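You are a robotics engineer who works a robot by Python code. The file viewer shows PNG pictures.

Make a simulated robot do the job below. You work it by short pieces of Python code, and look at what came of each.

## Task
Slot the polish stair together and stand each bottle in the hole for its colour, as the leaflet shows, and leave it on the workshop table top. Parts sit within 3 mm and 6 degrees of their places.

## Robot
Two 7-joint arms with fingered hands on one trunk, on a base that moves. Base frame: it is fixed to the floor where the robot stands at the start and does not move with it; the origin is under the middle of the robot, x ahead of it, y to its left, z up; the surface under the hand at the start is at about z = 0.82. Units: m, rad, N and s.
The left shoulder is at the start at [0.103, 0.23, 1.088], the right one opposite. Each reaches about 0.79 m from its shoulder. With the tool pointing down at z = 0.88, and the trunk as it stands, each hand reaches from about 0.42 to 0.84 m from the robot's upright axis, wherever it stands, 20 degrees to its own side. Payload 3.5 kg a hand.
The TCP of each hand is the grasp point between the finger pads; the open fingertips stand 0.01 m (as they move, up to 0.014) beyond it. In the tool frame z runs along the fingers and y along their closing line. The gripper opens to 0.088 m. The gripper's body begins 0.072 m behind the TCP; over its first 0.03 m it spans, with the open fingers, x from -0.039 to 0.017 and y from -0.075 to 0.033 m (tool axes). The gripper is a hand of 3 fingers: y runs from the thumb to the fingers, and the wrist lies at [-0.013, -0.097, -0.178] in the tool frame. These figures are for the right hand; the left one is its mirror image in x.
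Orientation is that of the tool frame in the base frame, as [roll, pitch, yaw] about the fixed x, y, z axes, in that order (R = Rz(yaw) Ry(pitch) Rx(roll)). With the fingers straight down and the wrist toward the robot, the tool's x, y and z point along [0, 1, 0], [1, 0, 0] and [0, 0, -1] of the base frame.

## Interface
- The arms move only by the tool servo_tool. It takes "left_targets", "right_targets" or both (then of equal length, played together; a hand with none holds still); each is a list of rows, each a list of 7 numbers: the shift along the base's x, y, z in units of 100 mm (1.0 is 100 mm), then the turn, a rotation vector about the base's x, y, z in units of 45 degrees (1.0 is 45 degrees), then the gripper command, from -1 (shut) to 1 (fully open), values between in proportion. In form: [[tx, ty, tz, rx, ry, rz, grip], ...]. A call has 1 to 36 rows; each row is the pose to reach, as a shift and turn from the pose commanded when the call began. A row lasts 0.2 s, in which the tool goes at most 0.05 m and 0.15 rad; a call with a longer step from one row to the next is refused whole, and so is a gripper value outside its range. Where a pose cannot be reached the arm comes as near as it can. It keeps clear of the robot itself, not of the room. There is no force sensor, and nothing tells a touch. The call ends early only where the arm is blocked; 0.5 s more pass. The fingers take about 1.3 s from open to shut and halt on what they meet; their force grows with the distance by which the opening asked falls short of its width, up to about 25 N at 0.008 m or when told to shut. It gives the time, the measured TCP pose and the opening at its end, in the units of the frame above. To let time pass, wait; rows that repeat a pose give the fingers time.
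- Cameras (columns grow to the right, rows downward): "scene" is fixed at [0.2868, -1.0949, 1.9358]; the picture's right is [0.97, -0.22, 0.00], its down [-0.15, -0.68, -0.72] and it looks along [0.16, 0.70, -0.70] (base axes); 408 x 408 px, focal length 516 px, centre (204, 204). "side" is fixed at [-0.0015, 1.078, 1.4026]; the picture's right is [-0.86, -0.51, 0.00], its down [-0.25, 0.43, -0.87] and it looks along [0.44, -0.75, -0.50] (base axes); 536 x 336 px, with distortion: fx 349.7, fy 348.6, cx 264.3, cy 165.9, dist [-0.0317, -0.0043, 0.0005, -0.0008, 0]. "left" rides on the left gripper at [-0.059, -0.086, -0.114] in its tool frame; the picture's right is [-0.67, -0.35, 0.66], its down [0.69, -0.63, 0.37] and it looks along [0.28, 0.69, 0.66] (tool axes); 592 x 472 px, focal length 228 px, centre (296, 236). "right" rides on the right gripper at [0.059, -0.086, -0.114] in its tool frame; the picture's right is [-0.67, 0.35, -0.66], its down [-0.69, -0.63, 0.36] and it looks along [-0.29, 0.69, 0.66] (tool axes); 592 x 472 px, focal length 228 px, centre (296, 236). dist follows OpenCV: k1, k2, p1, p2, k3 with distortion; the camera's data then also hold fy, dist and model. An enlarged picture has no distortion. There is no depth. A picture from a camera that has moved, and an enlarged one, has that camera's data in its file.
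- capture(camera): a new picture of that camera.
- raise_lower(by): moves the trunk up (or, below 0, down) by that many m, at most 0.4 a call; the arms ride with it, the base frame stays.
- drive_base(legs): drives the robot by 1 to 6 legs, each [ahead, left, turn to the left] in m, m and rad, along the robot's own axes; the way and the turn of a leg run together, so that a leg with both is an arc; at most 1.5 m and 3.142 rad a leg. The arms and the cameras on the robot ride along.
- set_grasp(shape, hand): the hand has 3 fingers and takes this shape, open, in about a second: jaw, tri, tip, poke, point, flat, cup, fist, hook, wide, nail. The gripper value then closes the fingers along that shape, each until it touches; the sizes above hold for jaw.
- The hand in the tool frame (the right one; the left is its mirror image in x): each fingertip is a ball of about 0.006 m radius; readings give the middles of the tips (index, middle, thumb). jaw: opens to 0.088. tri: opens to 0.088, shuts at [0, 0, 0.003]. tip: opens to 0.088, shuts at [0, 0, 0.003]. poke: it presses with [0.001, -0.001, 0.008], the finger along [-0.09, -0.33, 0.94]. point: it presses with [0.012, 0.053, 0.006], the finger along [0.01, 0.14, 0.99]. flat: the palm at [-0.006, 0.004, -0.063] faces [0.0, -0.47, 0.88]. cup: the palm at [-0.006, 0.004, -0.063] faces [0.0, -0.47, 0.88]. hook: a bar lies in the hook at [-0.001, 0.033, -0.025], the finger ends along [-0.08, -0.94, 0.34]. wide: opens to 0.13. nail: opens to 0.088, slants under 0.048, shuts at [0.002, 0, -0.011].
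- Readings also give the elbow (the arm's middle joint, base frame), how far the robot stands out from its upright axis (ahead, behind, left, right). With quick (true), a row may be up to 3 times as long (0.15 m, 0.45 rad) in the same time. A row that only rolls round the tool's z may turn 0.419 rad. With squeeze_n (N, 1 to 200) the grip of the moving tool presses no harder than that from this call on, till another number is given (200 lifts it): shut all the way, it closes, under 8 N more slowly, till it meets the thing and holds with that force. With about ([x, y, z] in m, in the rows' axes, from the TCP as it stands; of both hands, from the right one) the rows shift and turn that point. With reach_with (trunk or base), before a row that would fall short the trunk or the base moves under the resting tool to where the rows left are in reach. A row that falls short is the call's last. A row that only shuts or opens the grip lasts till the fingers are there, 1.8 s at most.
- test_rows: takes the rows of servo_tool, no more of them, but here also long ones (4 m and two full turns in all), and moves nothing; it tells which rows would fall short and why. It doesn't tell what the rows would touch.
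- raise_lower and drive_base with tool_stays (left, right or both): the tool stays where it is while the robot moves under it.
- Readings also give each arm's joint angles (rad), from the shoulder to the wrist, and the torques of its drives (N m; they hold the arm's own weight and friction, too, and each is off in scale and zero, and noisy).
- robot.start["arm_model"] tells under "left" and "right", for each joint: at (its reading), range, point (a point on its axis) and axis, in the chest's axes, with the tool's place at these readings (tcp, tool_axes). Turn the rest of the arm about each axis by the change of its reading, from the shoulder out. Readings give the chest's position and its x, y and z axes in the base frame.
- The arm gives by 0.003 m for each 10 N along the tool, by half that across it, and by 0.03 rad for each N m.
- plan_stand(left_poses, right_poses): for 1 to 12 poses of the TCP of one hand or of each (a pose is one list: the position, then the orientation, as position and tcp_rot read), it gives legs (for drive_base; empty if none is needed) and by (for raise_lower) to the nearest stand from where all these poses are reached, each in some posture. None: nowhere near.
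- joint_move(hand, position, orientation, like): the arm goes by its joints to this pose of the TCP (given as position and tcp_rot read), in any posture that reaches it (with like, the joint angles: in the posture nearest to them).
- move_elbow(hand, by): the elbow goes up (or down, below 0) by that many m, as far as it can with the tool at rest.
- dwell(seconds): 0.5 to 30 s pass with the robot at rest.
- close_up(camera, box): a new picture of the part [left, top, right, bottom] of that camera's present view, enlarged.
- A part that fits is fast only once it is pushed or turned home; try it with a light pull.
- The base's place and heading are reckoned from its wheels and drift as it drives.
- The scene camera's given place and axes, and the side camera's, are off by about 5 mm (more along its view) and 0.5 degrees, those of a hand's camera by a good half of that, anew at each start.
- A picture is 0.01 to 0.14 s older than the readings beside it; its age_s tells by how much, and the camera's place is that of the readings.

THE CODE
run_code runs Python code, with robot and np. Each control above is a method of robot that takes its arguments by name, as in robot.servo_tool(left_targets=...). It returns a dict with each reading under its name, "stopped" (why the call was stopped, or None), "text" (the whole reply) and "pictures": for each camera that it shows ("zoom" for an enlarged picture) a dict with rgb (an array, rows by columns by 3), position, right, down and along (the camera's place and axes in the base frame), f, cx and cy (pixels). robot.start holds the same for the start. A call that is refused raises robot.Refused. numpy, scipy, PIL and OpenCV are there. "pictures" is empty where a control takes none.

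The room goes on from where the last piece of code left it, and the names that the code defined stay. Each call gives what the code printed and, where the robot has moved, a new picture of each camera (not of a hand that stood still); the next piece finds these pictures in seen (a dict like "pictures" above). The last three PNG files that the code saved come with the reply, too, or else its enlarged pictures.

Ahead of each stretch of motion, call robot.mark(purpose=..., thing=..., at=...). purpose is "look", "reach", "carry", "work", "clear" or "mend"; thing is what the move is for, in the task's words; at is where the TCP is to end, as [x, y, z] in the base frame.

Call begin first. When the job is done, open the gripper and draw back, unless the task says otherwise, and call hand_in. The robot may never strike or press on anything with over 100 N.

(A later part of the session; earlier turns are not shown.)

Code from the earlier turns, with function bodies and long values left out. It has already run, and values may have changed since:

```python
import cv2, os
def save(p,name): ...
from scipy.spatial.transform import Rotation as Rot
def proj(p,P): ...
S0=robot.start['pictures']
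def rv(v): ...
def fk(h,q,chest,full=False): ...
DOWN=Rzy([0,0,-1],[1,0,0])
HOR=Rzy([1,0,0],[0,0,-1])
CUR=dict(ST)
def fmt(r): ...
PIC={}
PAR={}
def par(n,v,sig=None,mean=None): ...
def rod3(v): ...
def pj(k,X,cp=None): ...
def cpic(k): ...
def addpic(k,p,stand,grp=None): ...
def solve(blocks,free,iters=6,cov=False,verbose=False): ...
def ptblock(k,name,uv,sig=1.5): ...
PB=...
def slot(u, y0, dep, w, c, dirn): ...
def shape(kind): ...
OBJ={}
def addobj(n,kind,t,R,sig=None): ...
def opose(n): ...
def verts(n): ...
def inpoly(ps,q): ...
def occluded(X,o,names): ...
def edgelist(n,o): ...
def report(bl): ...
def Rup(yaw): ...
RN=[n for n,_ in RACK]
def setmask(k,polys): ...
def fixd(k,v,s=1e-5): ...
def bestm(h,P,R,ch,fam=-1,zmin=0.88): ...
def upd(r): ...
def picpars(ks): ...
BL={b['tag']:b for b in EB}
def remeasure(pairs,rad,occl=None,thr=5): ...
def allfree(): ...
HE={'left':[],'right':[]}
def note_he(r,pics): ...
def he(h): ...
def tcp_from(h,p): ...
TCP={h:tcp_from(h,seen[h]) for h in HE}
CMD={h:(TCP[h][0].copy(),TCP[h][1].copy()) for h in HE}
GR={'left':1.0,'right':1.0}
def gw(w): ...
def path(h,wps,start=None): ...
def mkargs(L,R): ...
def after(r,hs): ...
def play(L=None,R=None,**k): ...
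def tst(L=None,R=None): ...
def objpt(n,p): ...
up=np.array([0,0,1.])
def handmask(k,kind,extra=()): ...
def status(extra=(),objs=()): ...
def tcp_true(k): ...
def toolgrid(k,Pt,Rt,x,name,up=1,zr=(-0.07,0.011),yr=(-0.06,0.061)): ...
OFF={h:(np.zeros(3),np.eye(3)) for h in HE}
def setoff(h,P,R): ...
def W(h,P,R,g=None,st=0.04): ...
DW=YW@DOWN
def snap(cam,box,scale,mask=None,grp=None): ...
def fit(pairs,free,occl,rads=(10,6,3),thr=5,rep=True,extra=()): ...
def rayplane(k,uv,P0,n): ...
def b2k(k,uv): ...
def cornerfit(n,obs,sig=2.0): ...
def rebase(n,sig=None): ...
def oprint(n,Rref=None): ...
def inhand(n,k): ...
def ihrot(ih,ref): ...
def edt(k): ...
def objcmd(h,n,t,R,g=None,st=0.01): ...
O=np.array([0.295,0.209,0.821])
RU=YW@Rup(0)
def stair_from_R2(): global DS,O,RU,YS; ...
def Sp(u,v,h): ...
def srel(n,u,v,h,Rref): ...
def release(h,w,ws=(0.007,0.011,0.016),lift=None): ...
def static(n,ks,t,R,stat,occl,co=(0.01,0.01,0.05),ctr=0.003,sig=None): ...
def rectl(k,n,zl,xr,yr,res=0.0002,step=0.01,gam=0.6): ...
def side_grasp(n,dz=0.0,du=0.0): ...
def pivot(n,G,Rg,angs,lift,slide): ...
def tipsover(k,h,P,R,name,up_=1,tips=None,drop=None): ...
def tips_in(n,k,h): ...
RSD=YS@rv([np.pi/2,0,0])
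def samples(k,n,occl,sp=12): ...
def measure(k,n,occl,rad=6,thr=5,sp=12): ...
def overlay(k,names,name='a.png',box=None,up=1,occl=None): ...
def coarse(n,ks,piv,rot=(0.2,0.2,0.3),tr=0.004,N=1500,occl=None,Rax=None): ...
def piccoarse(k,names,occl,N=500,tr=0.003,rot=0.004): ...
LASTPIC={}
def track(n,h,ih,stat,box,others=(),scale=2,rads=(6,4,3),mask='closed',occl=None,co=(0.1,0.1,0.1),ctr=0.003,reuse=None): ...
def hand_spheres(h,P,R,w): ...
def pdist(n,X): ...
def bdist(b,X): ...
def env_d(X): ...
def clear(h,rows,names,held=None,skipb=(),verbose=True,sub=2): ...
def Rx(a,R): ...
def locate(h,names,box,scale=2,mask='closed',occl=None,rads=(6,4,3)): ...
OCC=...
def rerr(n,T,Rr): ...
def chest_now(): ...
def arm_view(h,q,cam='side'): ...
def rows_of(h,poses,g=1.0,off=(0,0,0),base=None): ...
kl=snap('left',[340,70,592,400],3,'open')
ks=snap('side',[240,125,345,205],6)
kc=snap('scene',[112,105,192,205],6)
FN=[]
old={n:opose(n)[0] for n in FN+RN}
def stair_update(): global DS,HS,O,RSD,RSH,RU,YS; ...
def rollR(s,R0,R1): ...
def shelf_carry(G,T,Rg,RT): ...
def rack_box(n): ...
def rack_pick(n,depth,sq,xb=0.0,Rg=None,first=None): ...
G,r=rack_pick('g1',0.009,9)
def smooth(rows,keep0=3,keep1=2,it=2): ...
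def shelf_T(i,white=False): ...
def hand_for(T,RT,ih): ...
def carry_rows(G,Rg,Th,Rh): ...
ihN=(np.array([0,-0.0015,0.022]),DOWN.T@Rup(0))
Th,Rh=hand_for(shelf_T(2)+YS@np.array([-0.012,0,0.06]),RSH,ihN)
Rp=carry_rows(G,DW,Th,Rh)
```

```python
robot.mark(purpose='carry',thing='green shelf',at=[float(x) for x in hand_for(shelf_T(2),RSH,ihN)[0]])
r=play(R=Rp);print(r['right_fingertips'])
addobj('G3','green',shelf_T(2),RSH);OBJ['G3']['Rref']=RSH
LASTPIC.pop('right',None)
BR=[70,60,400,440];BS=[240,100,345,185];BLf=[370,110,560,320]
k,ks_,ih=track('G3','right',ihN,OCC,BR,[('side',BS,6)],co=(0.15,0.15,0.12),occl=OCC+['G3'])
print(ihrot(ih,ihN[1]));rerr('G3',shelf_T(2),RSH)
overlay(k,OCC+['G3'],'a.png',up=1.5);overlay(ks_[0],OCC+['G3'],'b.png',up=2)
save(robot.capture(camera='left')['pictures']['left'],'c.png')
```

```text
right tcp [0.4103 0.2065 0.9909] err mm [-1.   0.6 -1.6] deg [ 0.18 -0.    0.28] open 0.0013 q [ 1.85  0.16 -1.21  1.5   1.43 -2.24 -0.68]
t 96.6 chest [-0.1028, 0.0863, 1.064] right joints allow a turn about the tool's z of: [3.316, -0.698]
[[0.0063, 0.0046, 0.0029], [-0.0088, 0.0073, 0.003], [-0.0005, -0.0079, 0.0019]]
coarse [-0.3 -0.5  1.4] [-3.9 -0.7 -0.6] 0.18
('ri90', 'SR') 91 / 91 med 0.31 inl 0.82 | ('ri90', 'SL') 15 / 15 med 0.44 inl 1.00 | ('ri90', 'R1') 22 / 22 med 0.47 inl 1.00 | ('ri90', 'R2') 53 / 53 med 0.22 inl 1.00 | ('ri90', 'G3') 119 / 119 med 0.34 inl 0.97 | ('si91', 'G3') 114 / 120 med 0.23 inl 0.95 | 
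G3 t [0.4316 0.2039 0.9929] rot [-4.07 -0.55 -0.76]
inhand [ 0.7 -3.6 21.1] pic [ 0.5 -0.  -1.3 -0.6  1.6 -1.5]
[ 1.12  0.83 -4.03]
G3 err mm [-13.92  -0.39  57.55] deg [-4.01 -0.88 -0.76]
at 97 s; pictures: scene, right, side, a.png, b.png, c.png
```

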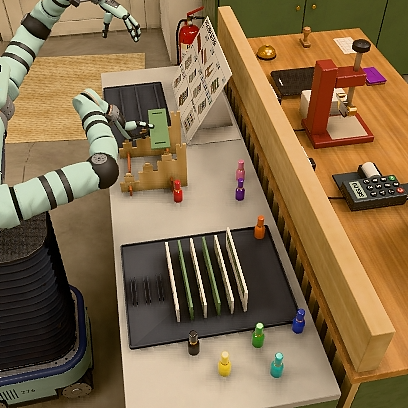

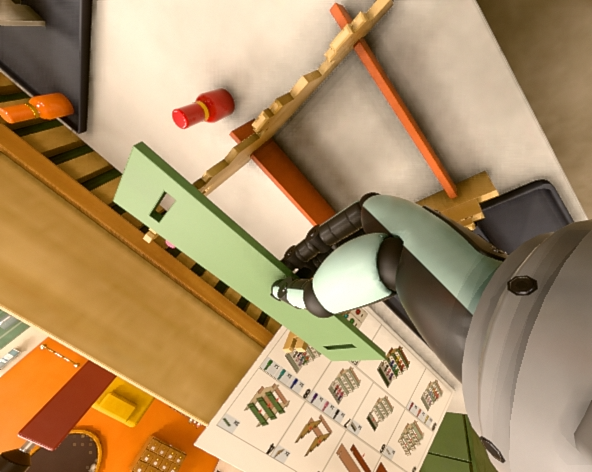

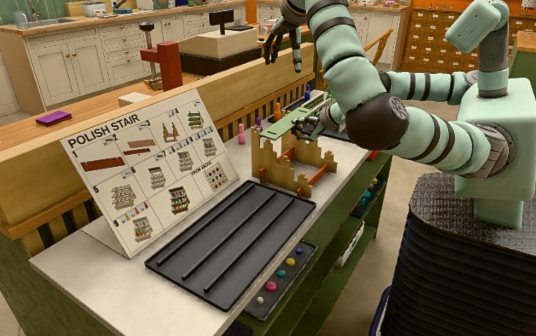

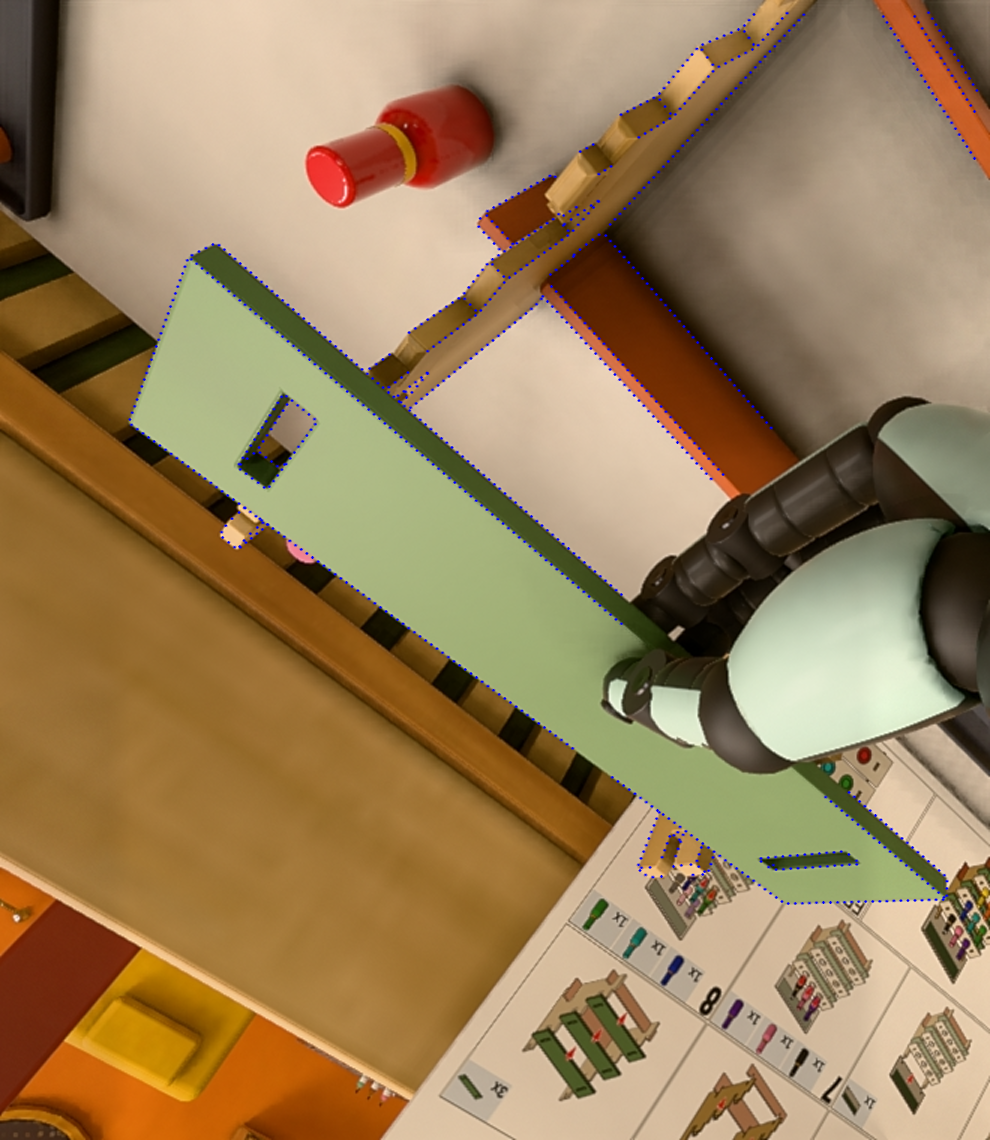

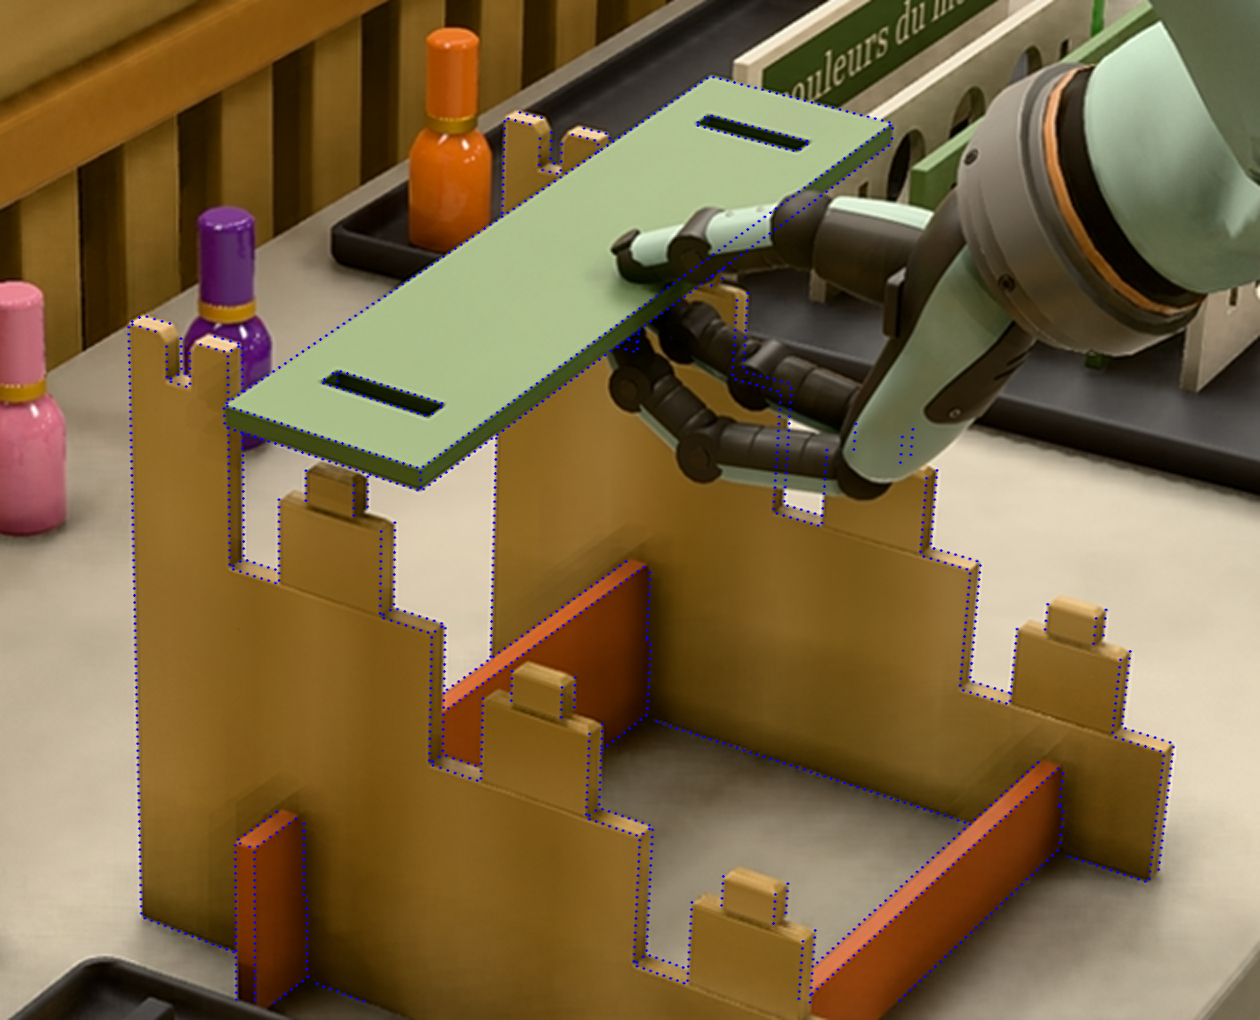

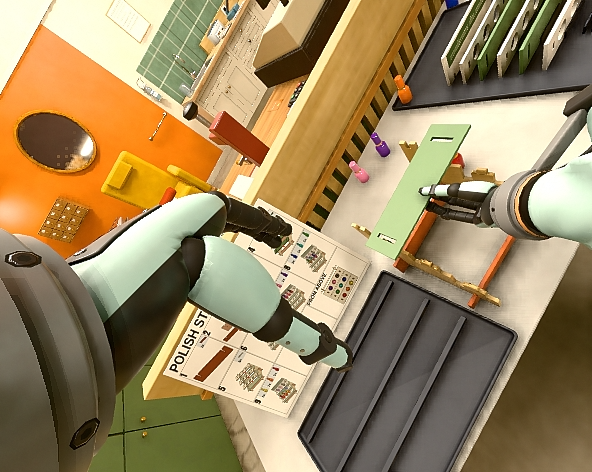

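```python
def camdeps(k):
    p=PIC[k];d=['cam_'+p['cam']]
    if p['cam'] in('left','right'): d+=['stand%d'%p['stand']]
    if 'pic_'+p['grp'] in PAR: d+=['pic_'+p['grp']]
    return d
def campose(k):
    p=PIC[k];c=PAR['cam_'+p['cam']];R=p['R0'];o=p['position']+R@c[:3];R=R@rod3(c[3:6]);e=PAR.get('pic_'+p['grp'])
    if e is not None: o=o+e[:3];R=rod3(e[3:])@R
    if p['cam'] in('left','right'):
        s=PAR['stand%d'%p['stand']];Rz=rod3(np.array([0,0,s[2]]));o=Rz@o+np.array([s[0],s[1],0]);R=Rz@R
    return o,R
def robomask(k,hands=('right',)):
    m=PIC[k].get('mask');m=np.zeros(PIC[k]['rgb'].shape[:2],np.uint8) if m is None else m;o,R=campose(k)
    for h in hands:
        P,Rt=TCP[h];X,rr=hand_spheres(h,P,Rt,CUR[h+'_opening']+0.003);_,_,pts,_=fk(h,CUR[h+'_joint angles'],chest_now(),True);Wp=P+Rt@np.array([0,-0.097,-0.178])
        ex=[pts[3]+(Wp-pts[3])*s for s in np.linspace(0,1,8)]+[pts[1]+(pts[3]-pts[1])*s for s in np.linspace(0,1,8)]
        X=np.vstack([X,ex]);rr=np.r_[rr,np.full(16,0.055)];d=(X-o)@R[:,2];uv=pj(k,X)
        for (u,v),r_,dd in zip(uv,rr,d):
            if dd>0.05 and abs(u)<1e4 and abs(v)<1e4: cv2.circle(m,(int(u),int(v)),int((r_+0.001)/dd*PIC[k]['f']),1,-1)
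    PIC[k]['mask']=m
def boxfor(cam,X,pad=6):
    if cam in HE: t_,R_=he(cam);P,R=TCP[cam];pc=dict(position=P+R@t_,right=(R@R_)[:,0],down=(R@R_)[:,1],along=(R@R_)[:,2],f=228.5,cx=296,cy=236)
    else: pc=S0[cam]
    uv=proj(pc,X);return [uv[:,0].min()-pad,uv[:,1].min()-pad,uv[:,0].max()+pad,uv[:,1].max()+pad]
def look(n,ih,stat,cams=('side','scene','left'),co=(0.04,0.03,0.03),ctr=0.003,h='right',box=None,held=True,freestat=(),scale=2,rads=(5,3,2.5)):
    occl=[n]+list(stat);k=snap(h,box or BR,scale,'closed')
    def setobj():
        if held: P,R=tcp_true(k);OBJ[n]['t0']=P+R@ih[0];OBJ[n]['R0']=R@ih[1];par('o_'+n,np.zeros(6),[0.02]*3+[0.3]*3);return P
        return opose(n)[0]
    if h in LASTPIC: PAR['pic_'+k]=PAR['pic_'+LASTPIC[h]]*0.7
    setobj();piccoarse(k,stat,occl,tr=0.002);fit([(k,s) for s in stat],['pic_'+k],occl,(5,3),rep=False);P=setobj();ks=[]
    X=np.vstack([verts(n),[Sp(u,v,hh) for u,hh in((0.0,0.02),(0.21,0.17),(0.21,0.08)) for v in(-0.085,0.085)]])
    for c in cams:
        kk=snap(c,boxfor(c,X,3),6 if c not in HE else 3,'open' if c in HE else None);robomask(kk,[x for x in HE if x!=c]);ks.append(kk)
        if c in HE:
            if c in LASTPIC: PAR['pic_'+kk]=PAR['pic_'+LASTPIC[c]]*0.5
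            piccoarse(kk,stat,occl,tr=0.002,rot=0.002,N=300);fit([(kk,s) for s in stat],['pic_'+kk],occl,(4,3),rep=False);LASTPIC[c]=kk
        else: par('pic_'+kk,np.zeros(6),[0.0003]*3+[0.00001]*3)
    if co: coarse(n,[k]+ks,P,co,ctr,600,occl)
    for s in freestat: rebase(s,[0.002,0.002,0.0003,0.01,0.003,0.01])
    bl,C=fit([(kk,s) for kk in [k]+ks for s in occl],['o_'+n]+['o_'+s for s in freestat]+['pic_'+kk for kk in [k]+ks],occl,rads,rep=False)
    print(' '.join('%s:%s %d %.2f %.2f;'%(b['tag'][0][:2],b['tag'][1],len(b['q']),np.median(np.abs(b['f']()*b['sg'])),(np.abs(b['f']()*b['sg'])<1.2).mean()) for b in bl if b['tag'][1] in (n,'SL','SR')))
    ih=inhand(n,k);print('inhand',(ih[0]*1000).round(1),ihrot(ih,ihN[1]),'pic',(PAR['pic_'+k]*1000).round(1),'sd',(C['o_'+n][:3]*1000).round(2));LASTPIC[h]=k
    return k,ks,ih
def joints(n,i,white=False):
    t,R=opose(n);out=[]
    for s,nm in((-1,'SL'),(1,'SR')):
        ts,Rs=opose(nm);q=Rs.T@(objpt(n,[s*0.085,0,0])-ts);seat=0.043+0.036*i+(0.024 if white else 0)
        out.append([(q[0]-0.03-0.06*i)*1000,-q[2]*1000,(q[1]-seat)*1000]);print('  %s mortise du %.2f dv %.2f above seat %.2f'%(nm,*out[-1]))
    print('  rot',np.degrees(YS.T@Rot.from_matrix(R@RSH.T).as_rotvec()).round(2));return np.array(out)
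def shelf_T(i,white=False):
    hh=0.043+0.036*i+(0.024 if white else 0);return (objpt('SL',[0.03+0.06*i,hh,0])+objpt('SR',[0.03+0.06*i,hh,0]))/2
def over(ks,names,ups=(1.5,2,2)):
    for kk,nm,u in zip(ks,'abc',ups): overlay(kk,names,nm+'.png',up=u)
T=shelf_T(2)
r=play(R=path('right',[objcmd('right','G3',T+YS@np.array([-0.006,0,0.048]),RSH,-1,0.006),objcmd('right','G3',T+YS@np.array([-0.001,0,0.039]),RSH,-1,0.004)]))
k,ks_,ih=look('G3',ih,OCC);j=joints('G3',2);over([ks_[2],ks_[0],ks_[1]],OCC+['G3'])
```

```text
right tcp [0.4255 0.2054 0.974 ] err mm [ 1.3  0.6 -0.3] deg [-0.05  0.04 -0.01] open 0.0013 q [ 1.81  0.18 -1.21  1.49  1.32 -2.12 -0.74]
t 98.4 chest [-0.1029, 0.0863, 1.064] right joints allow a turn about the tool's z of: [3.142, -0.873]
coarse [-0.1  0.1  0. ] [-0.  -0.  -0.1] 0.16
ri:G3 119 0.34 0.99; ri:SR 97 0.36 0.93; ri:SL 20 0.37 0.90; si:G3 90 0.20 1.00; si:SR 93 0.22 0.98; si:SL 152 0.34 0.95; sc:G3 97 0.22 0.98; sc:SR 108 0.32 0.91; sc:SL 70 0.22 0.96; le:G3 120 0.17 0.98; le:SR 38 0.35 0.95; le:SL 86 0.19 0.92;
inhand [ 0.7 -3.7 20.9] [ 1.16  0.9  -4.03] pic [-1.1  0.7 -0.8 -1.   1.1 -0.4] sd [0.08 0.07 0.09]
  SL mortise du 0.06 dv 0.58 above seat 40.53
  SR mortise du -0.86 dv 0.43 above seat 41.34
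  rot [-0.26 -0.03 -0.31]
at 98 s; pictures: scene, right, side, a.png, b.png, c.png
```

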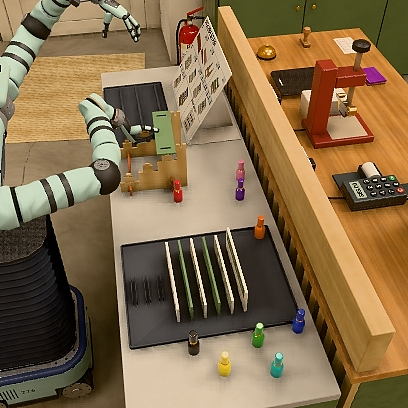

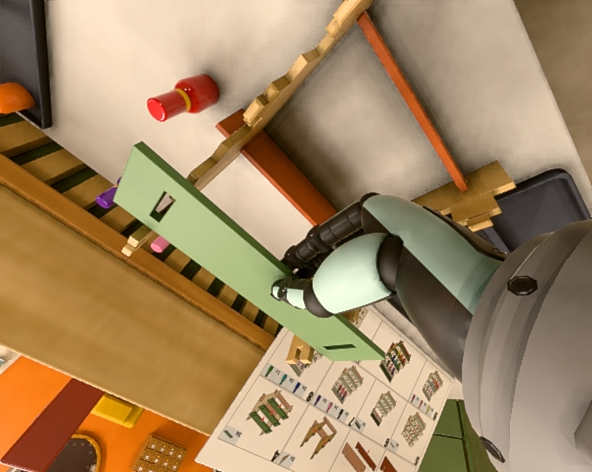

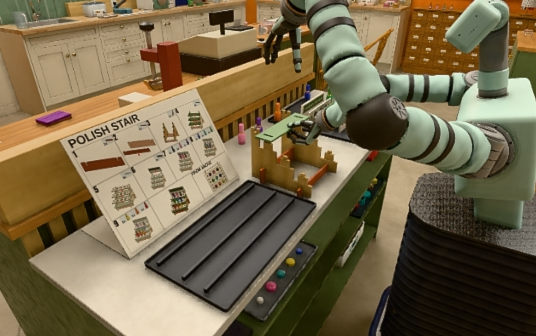

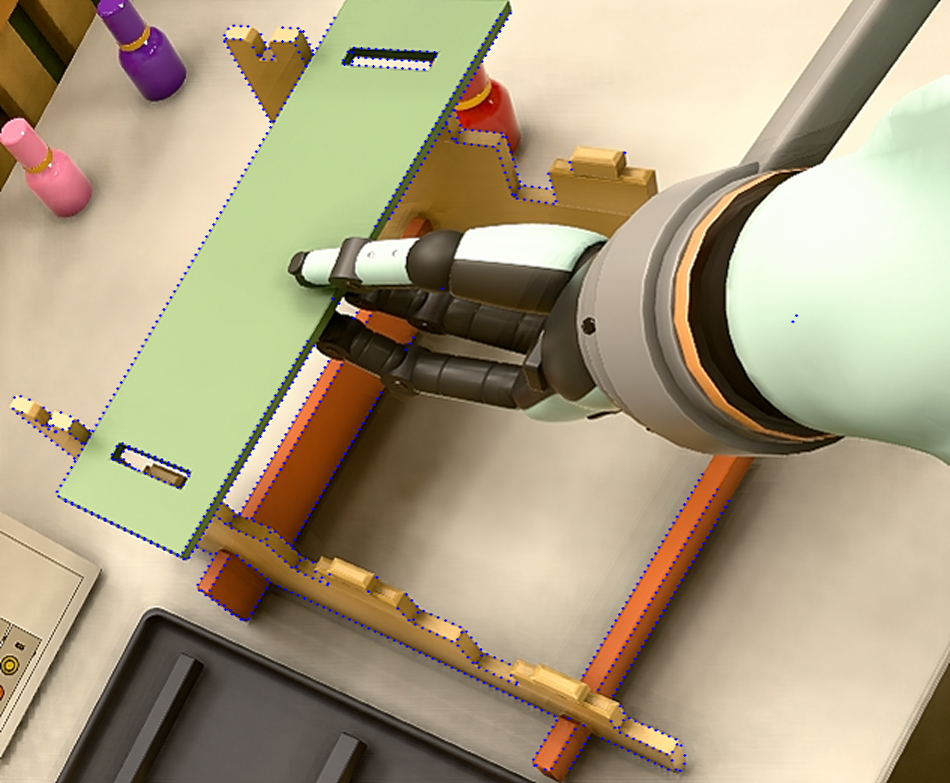

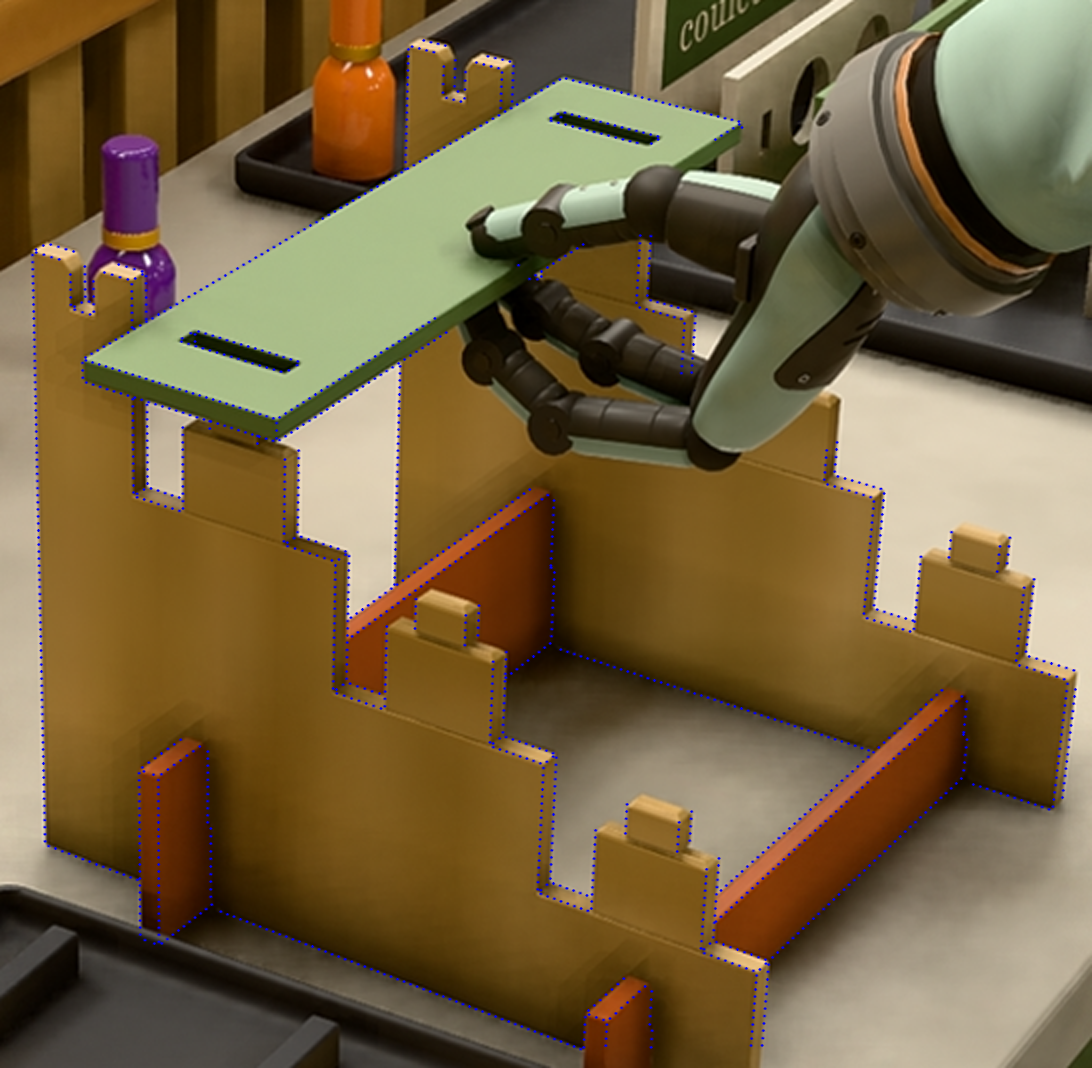

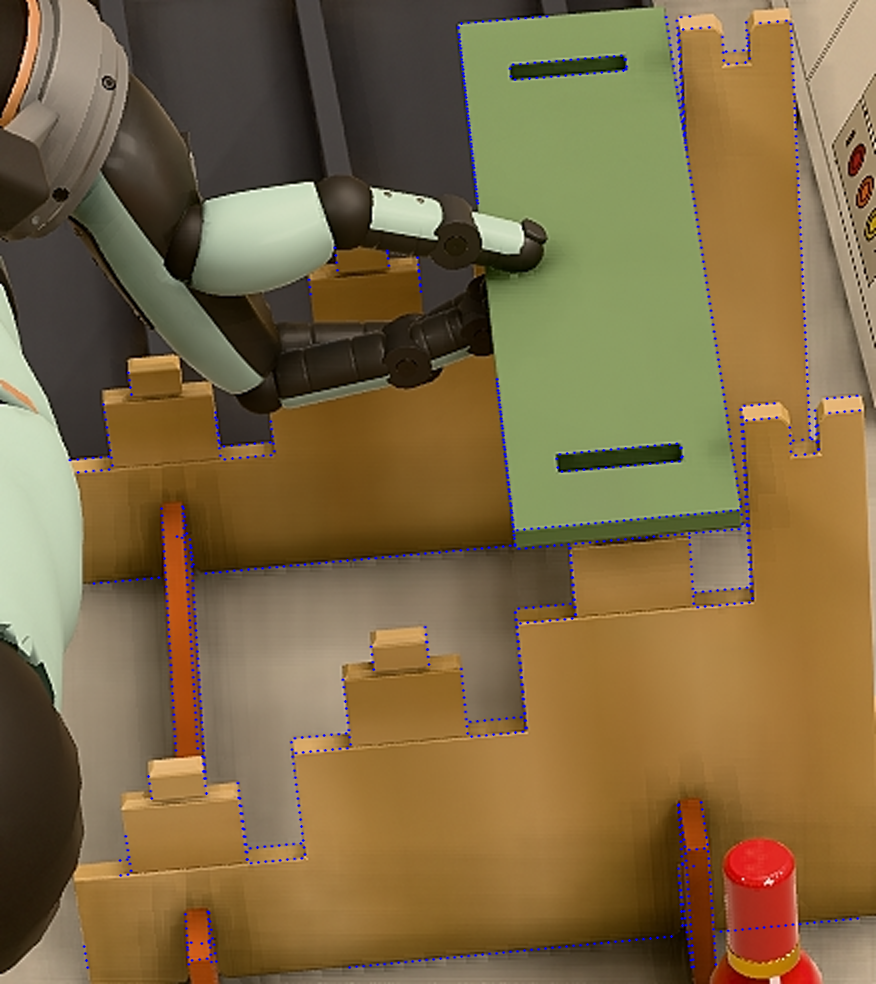

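```python
r=play(R=path('right',[objcmd('right','G3',T+0.037*up,RSH,-1,0.003),objcmd('right','G3',T+0.0265*up,RSH,-1,0.003)]))
k,ks_,ih=look('G3',ih,OCC,cams=('side','scene'),co=(0.02,0.02,0.02),ctr=0.002);j=joints('G3',2);over([k,ks_[0],ks_[1]],OCC+['G3'])
```

```text
right tcp [0.4257 0.2059 0.9605] err mm [1.3 1.8 0.7] deg [0.06 0.03 0.05] open 0.0013 q [ 1.78  0.18 -1.23  1.5   1.28 -2.09 -0.74]
t 100.0 chest [-0.1029, 0.0863, 1.064] right joints allow a turn about the tool's z of: [3.142, -0.873]
coarse [-0.2  0.   0.2] [ 0.1 -0.  -0.1] 0.18
ri:G3 116 0.29 0.99; ri:SR 109 0.37 0.94; ri:SL 31 0.47 0.97; si:G3 88 0.22 0.98; si:SR 98 0.25 0.97; si:SL 149 0.32 0.95; sc:G3 102 0.23 0.97; sc:SR 99 0.34 0.93; sc:SL 65 0.26 0.95;
inhand [ 0.8 -3.7 20.9] [ 1.22  0.93 -3.93] pic [-1.6 -0.2 -0.6  0.   1.6  0.8] sd [0.09 0.08 0.09]
  SL mortise du -0.90 dv 0.51 above seat 28.05
  SR mortise du -0.63 dv 0.37 above seat 27.30
  rot [ 0.27 -0.03  0.1 ]
at 100 s; pictures: scene, right, side, a.png, b.png, c.png
```

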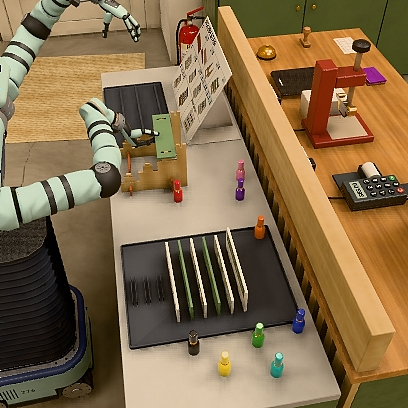

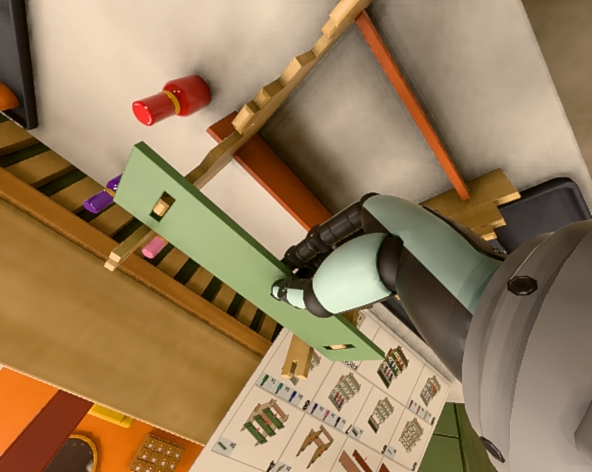

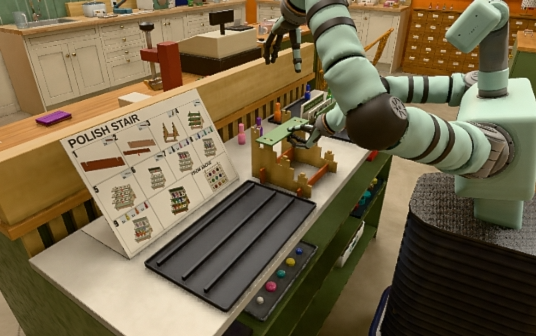

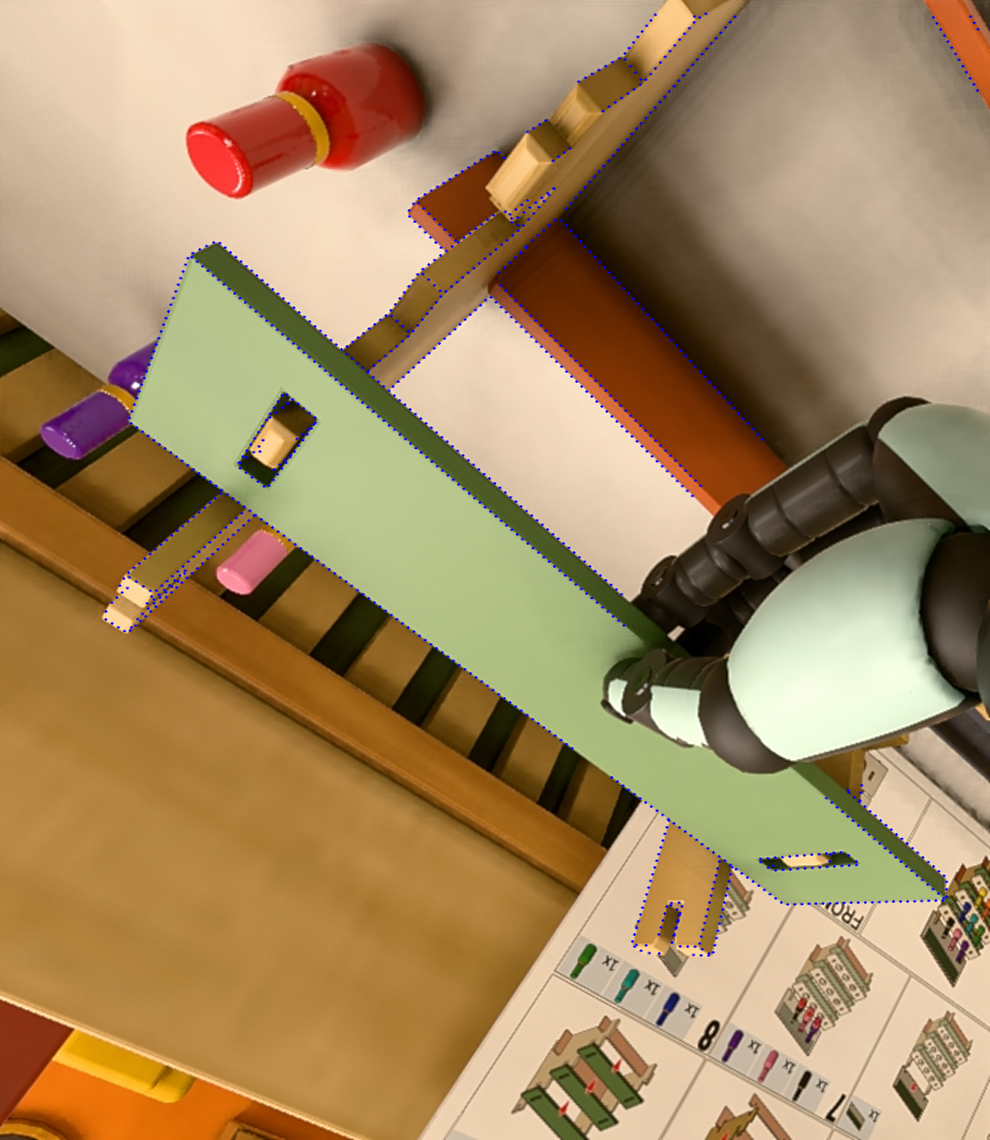

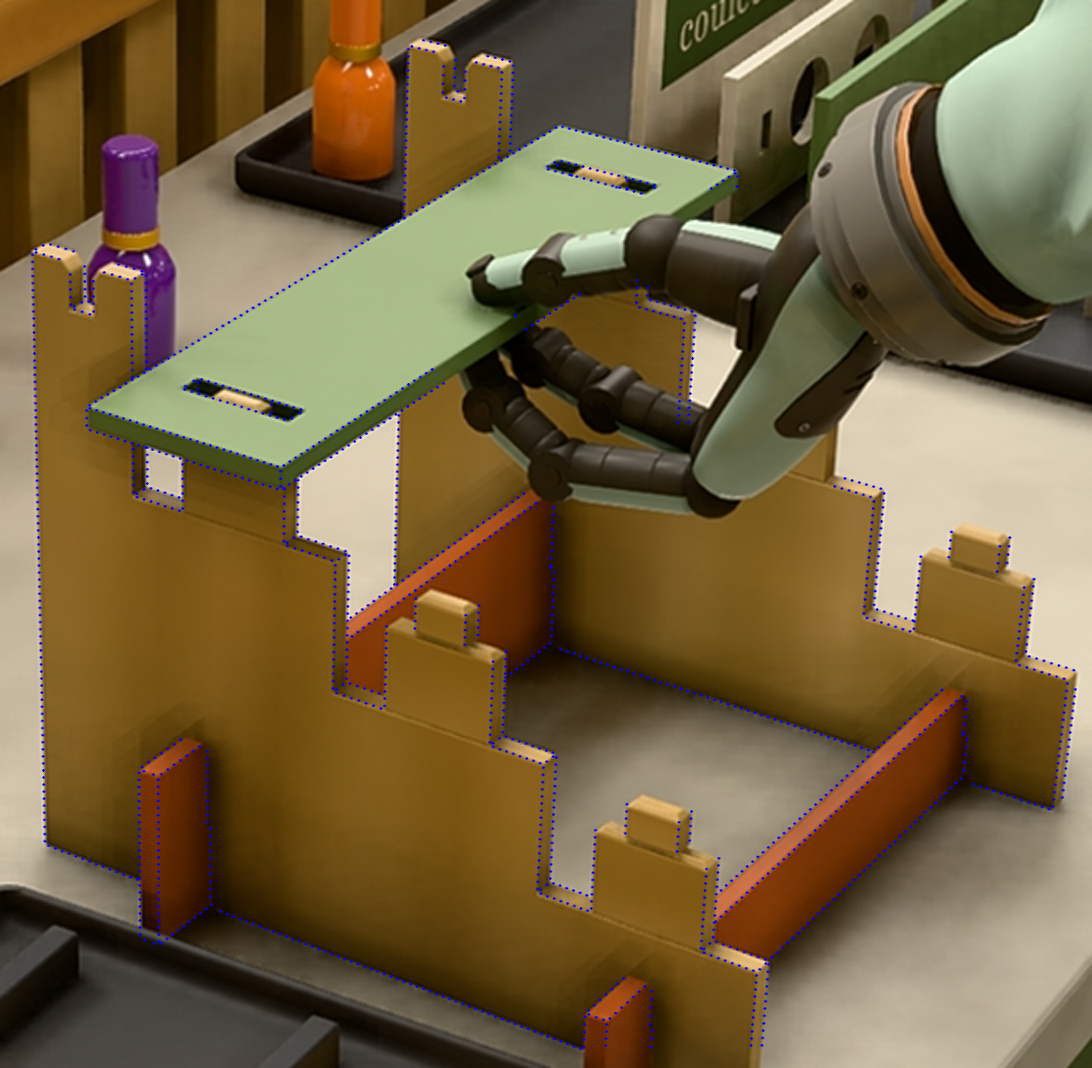

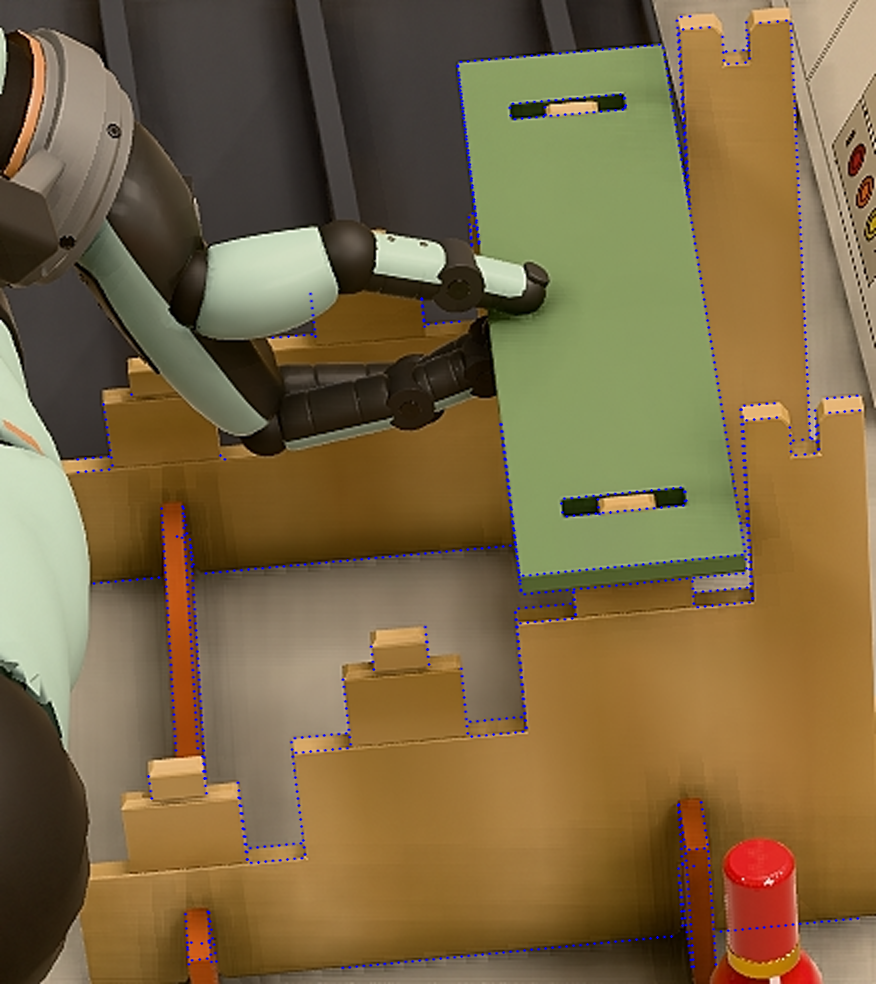

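```python
w=objcmd('right','G3',T+YS@np.array([0.0001,0,0.0262]),RSH,-1)
r=play(R=[(w[0],w[1],-1),(w[0]-0.0015*up,w[1],-1),(w[0]-0.003*up,w[1],-1),(w[0]-0.0045*up,w[1],-1),(w[0]-0.006*up,w[1],-1)])
k,ks_,ih=look('G3',ih,OCC,cams=('side','scene'),co=(0.03,0.03,0.02),ctr=0.003);j=joints('G3',2);over([k,ks_[0],ks_[1]],OCC+['G3'])
```

```text
right tcp [0.4241 0.2037 0.9541] err mm [-1.2  0.1  1.6] deg [-0.2   0.12  0.28] open 0.0013 q [ 1.77  0.18 -1.24  1.5   1.28 -2.08 -0.74]
t 101.3 chest [-0.1028, 0.0863, 1.064] right joints allow a turn about the tool's z of: [3.142, -0.873]
coarse [-0.2  0.1  0.5] [ 0.1 -2.1 -0.2] 0.22
ri:G3 117 0.31 0.97; ri:SR 112 0.58 0.87; ri:SL 43 0.38 0.93; si:G3 84 0.28 0.99; si:SR 91 0.22 0.98; si:SL 144 0.28 0.98; sc:G3 84 0.25 0.98; sc:SR 96 0.43 0.91; sc:SL 74 0.45 0.92;
inhand [ 0.8 -4.6 20.9] [ 4.22  0.97 -3.6 ] pic [ 0.1  1.3 -0.6 -1.9  1.1 -0.1] sd [0.09 0.08 0.09]
  SL mortise du -0.59 dv -0.42 above seat 21.90
  SR mortise du -0.49 dv -0.56 above seat 22.01
  rot [-0.02 -2.96  0.04]
at 101 s; pictures: scene, right, side, a.png, b.png, c.png
```

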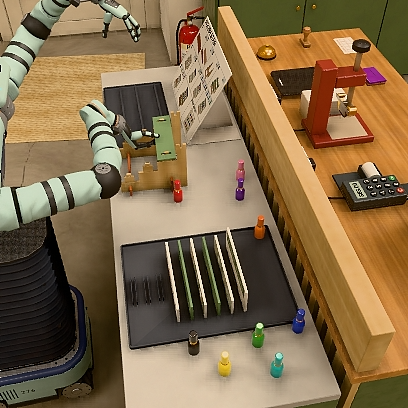

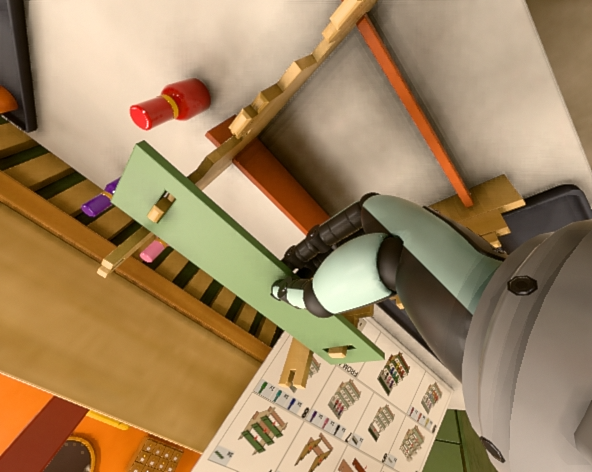

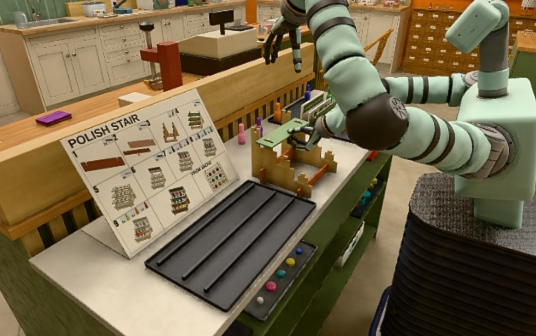

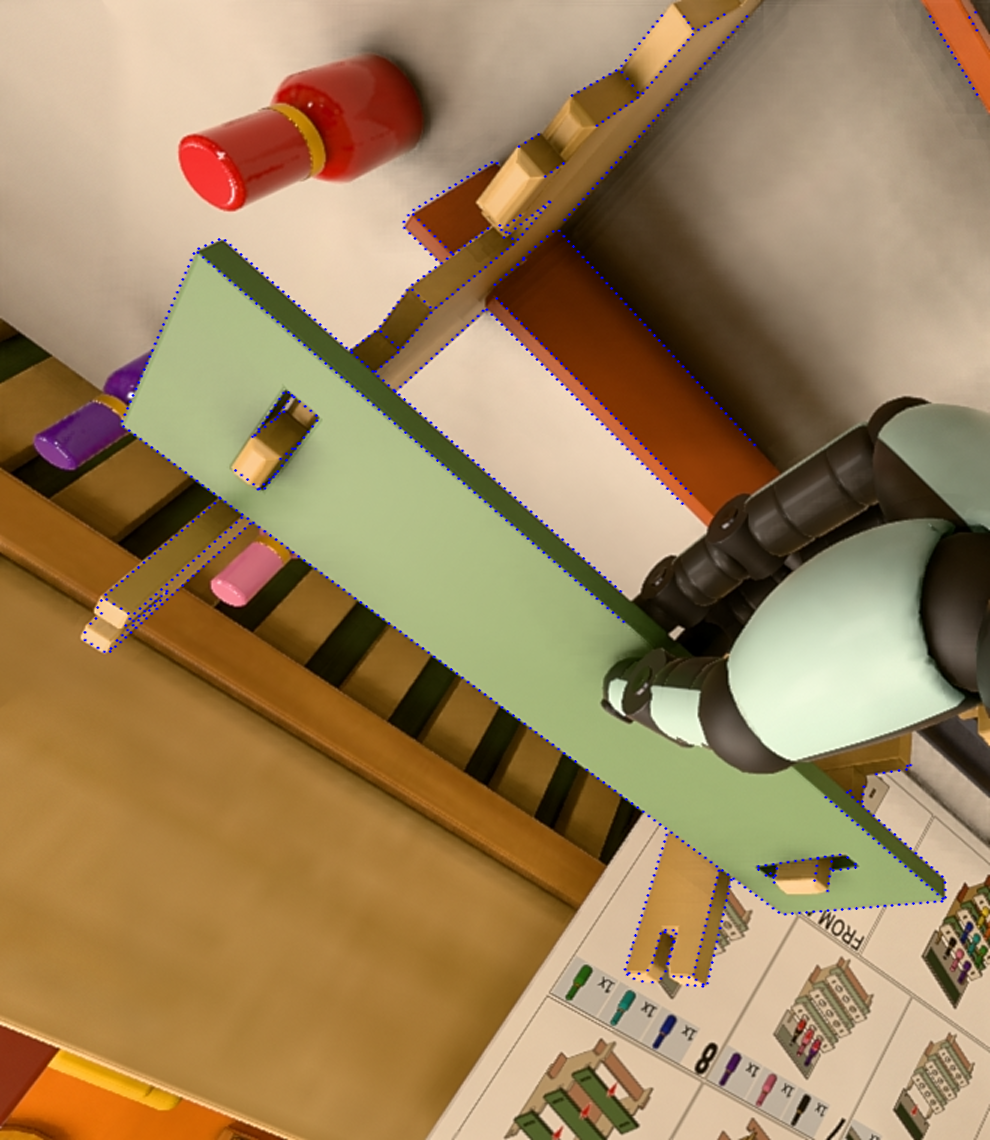

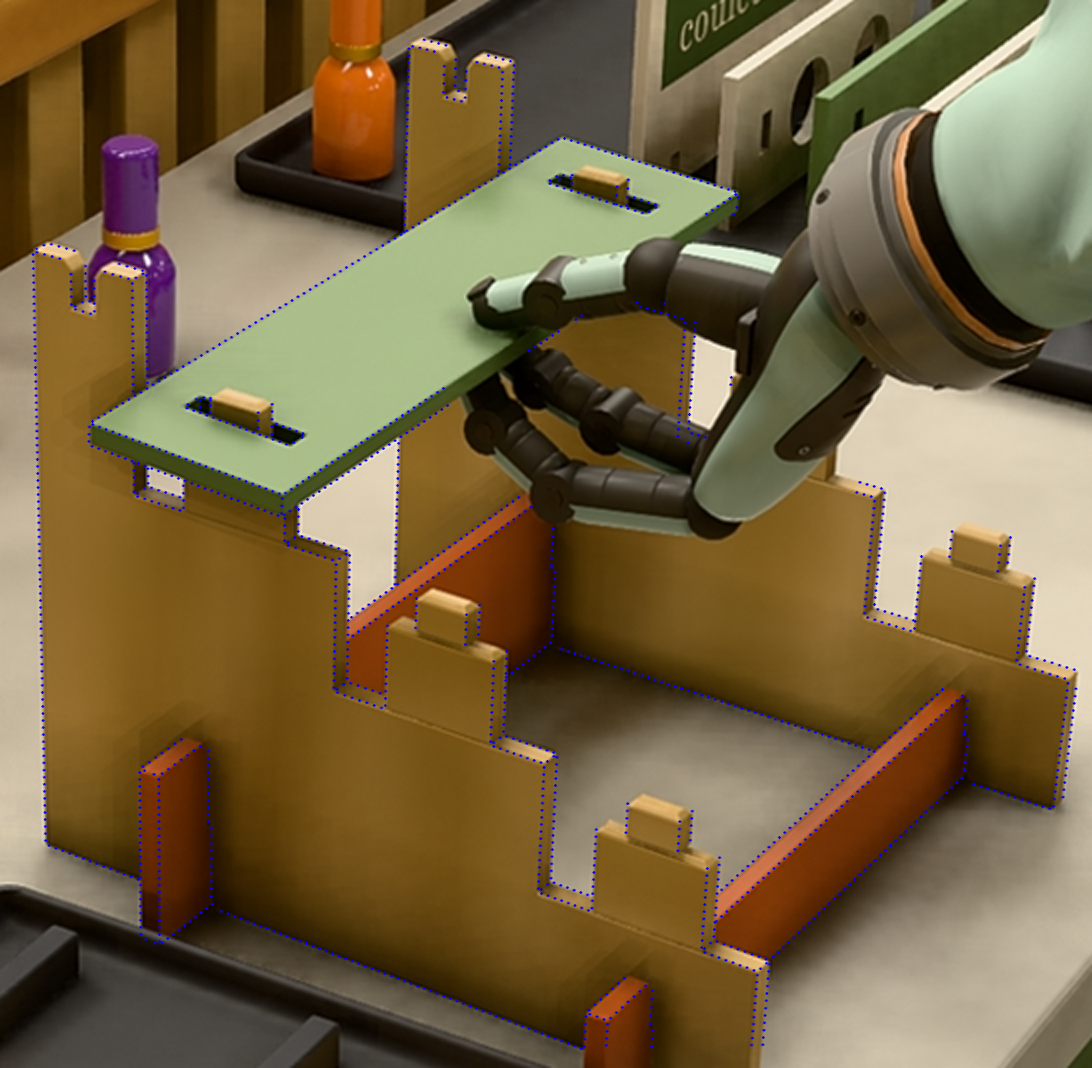

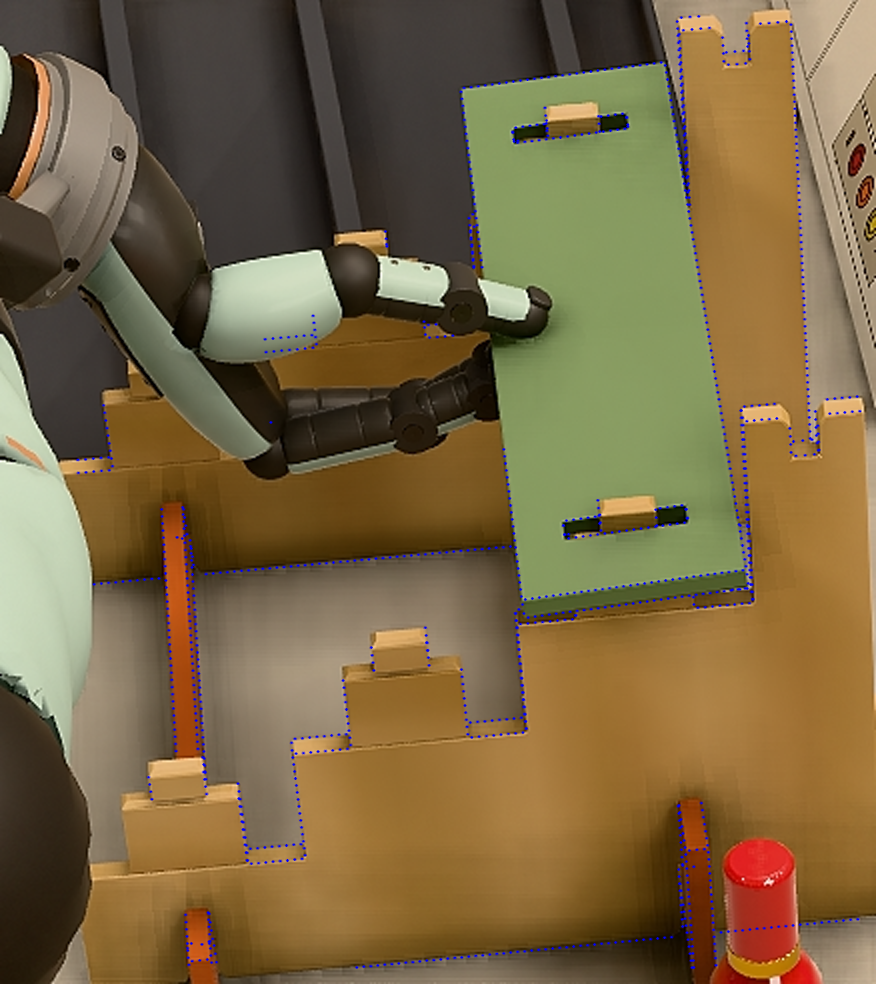

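```python
P0,R0=CMD['right'];uu=YS[:,0]
r=play(R=[(P0+0.0006*uu,R0,-1),(P0+0.0012*uu,R0,-1),(P0+0.0012*uu-0.0015*up,R0,-1),(P0+0.0012*uu-0.003*up,R0,-1),(P0+0.0012*uu-0.005*up,R0,-1)])
k,ks_,ih=look('G3',ih,OCC,cams=('side','scene'),co=(0.03,0.06,0.02),ctr=0.003);j=joints('G3',2);over([k,ks_[0],ks_[1]],OCC+['G3'])
```

```text
right tcp [0.4274 0.2039 0.9481] err mm [1.  0.4 0.7] deg [-0.25  0.01  0.28] open 0.0016 q [ 1.76  0.18 -1.24  1.49  1.26 -2.07 -0.75]
t 102.8 chest [-0.1028, 0.0862, 1.064] right joints allow a turn about the tool's z of: [3.142, -0.873]
coarse [ 0.1 -0.3  0.1] [-0.   2.3  0.1] 0.19
ri:G3 102 0.29 1.00; ri:SR 125 0.49 0.86; ri:SL 62 0.43 0.94; si:G3 75 0.28 1.00; si:SR 95 0.61 0.99; si:SL 145 0.26 0.97; sc:G3 92 0.19 1.00; sc:SR 89 0.92 0.74; sc:SL 75 0.45 0.91;
inhand [ 0.9 -3.8 21. ] [ 2.08  0.83 -3.77] pic [-2.   1.2 -1.5 -1.7  1.5 -0.7] sd [0.09 0.09 0.09]
  SL mortise du 0.51 dv -0.34 above seat 14.03
  SR mortise du 1.15 dv -0.48 above seat 14.76
  rot [-0.23 -0.91  0.22]
at 103 s; pictures: scene, right, side, a.png, b.png, c.png
```

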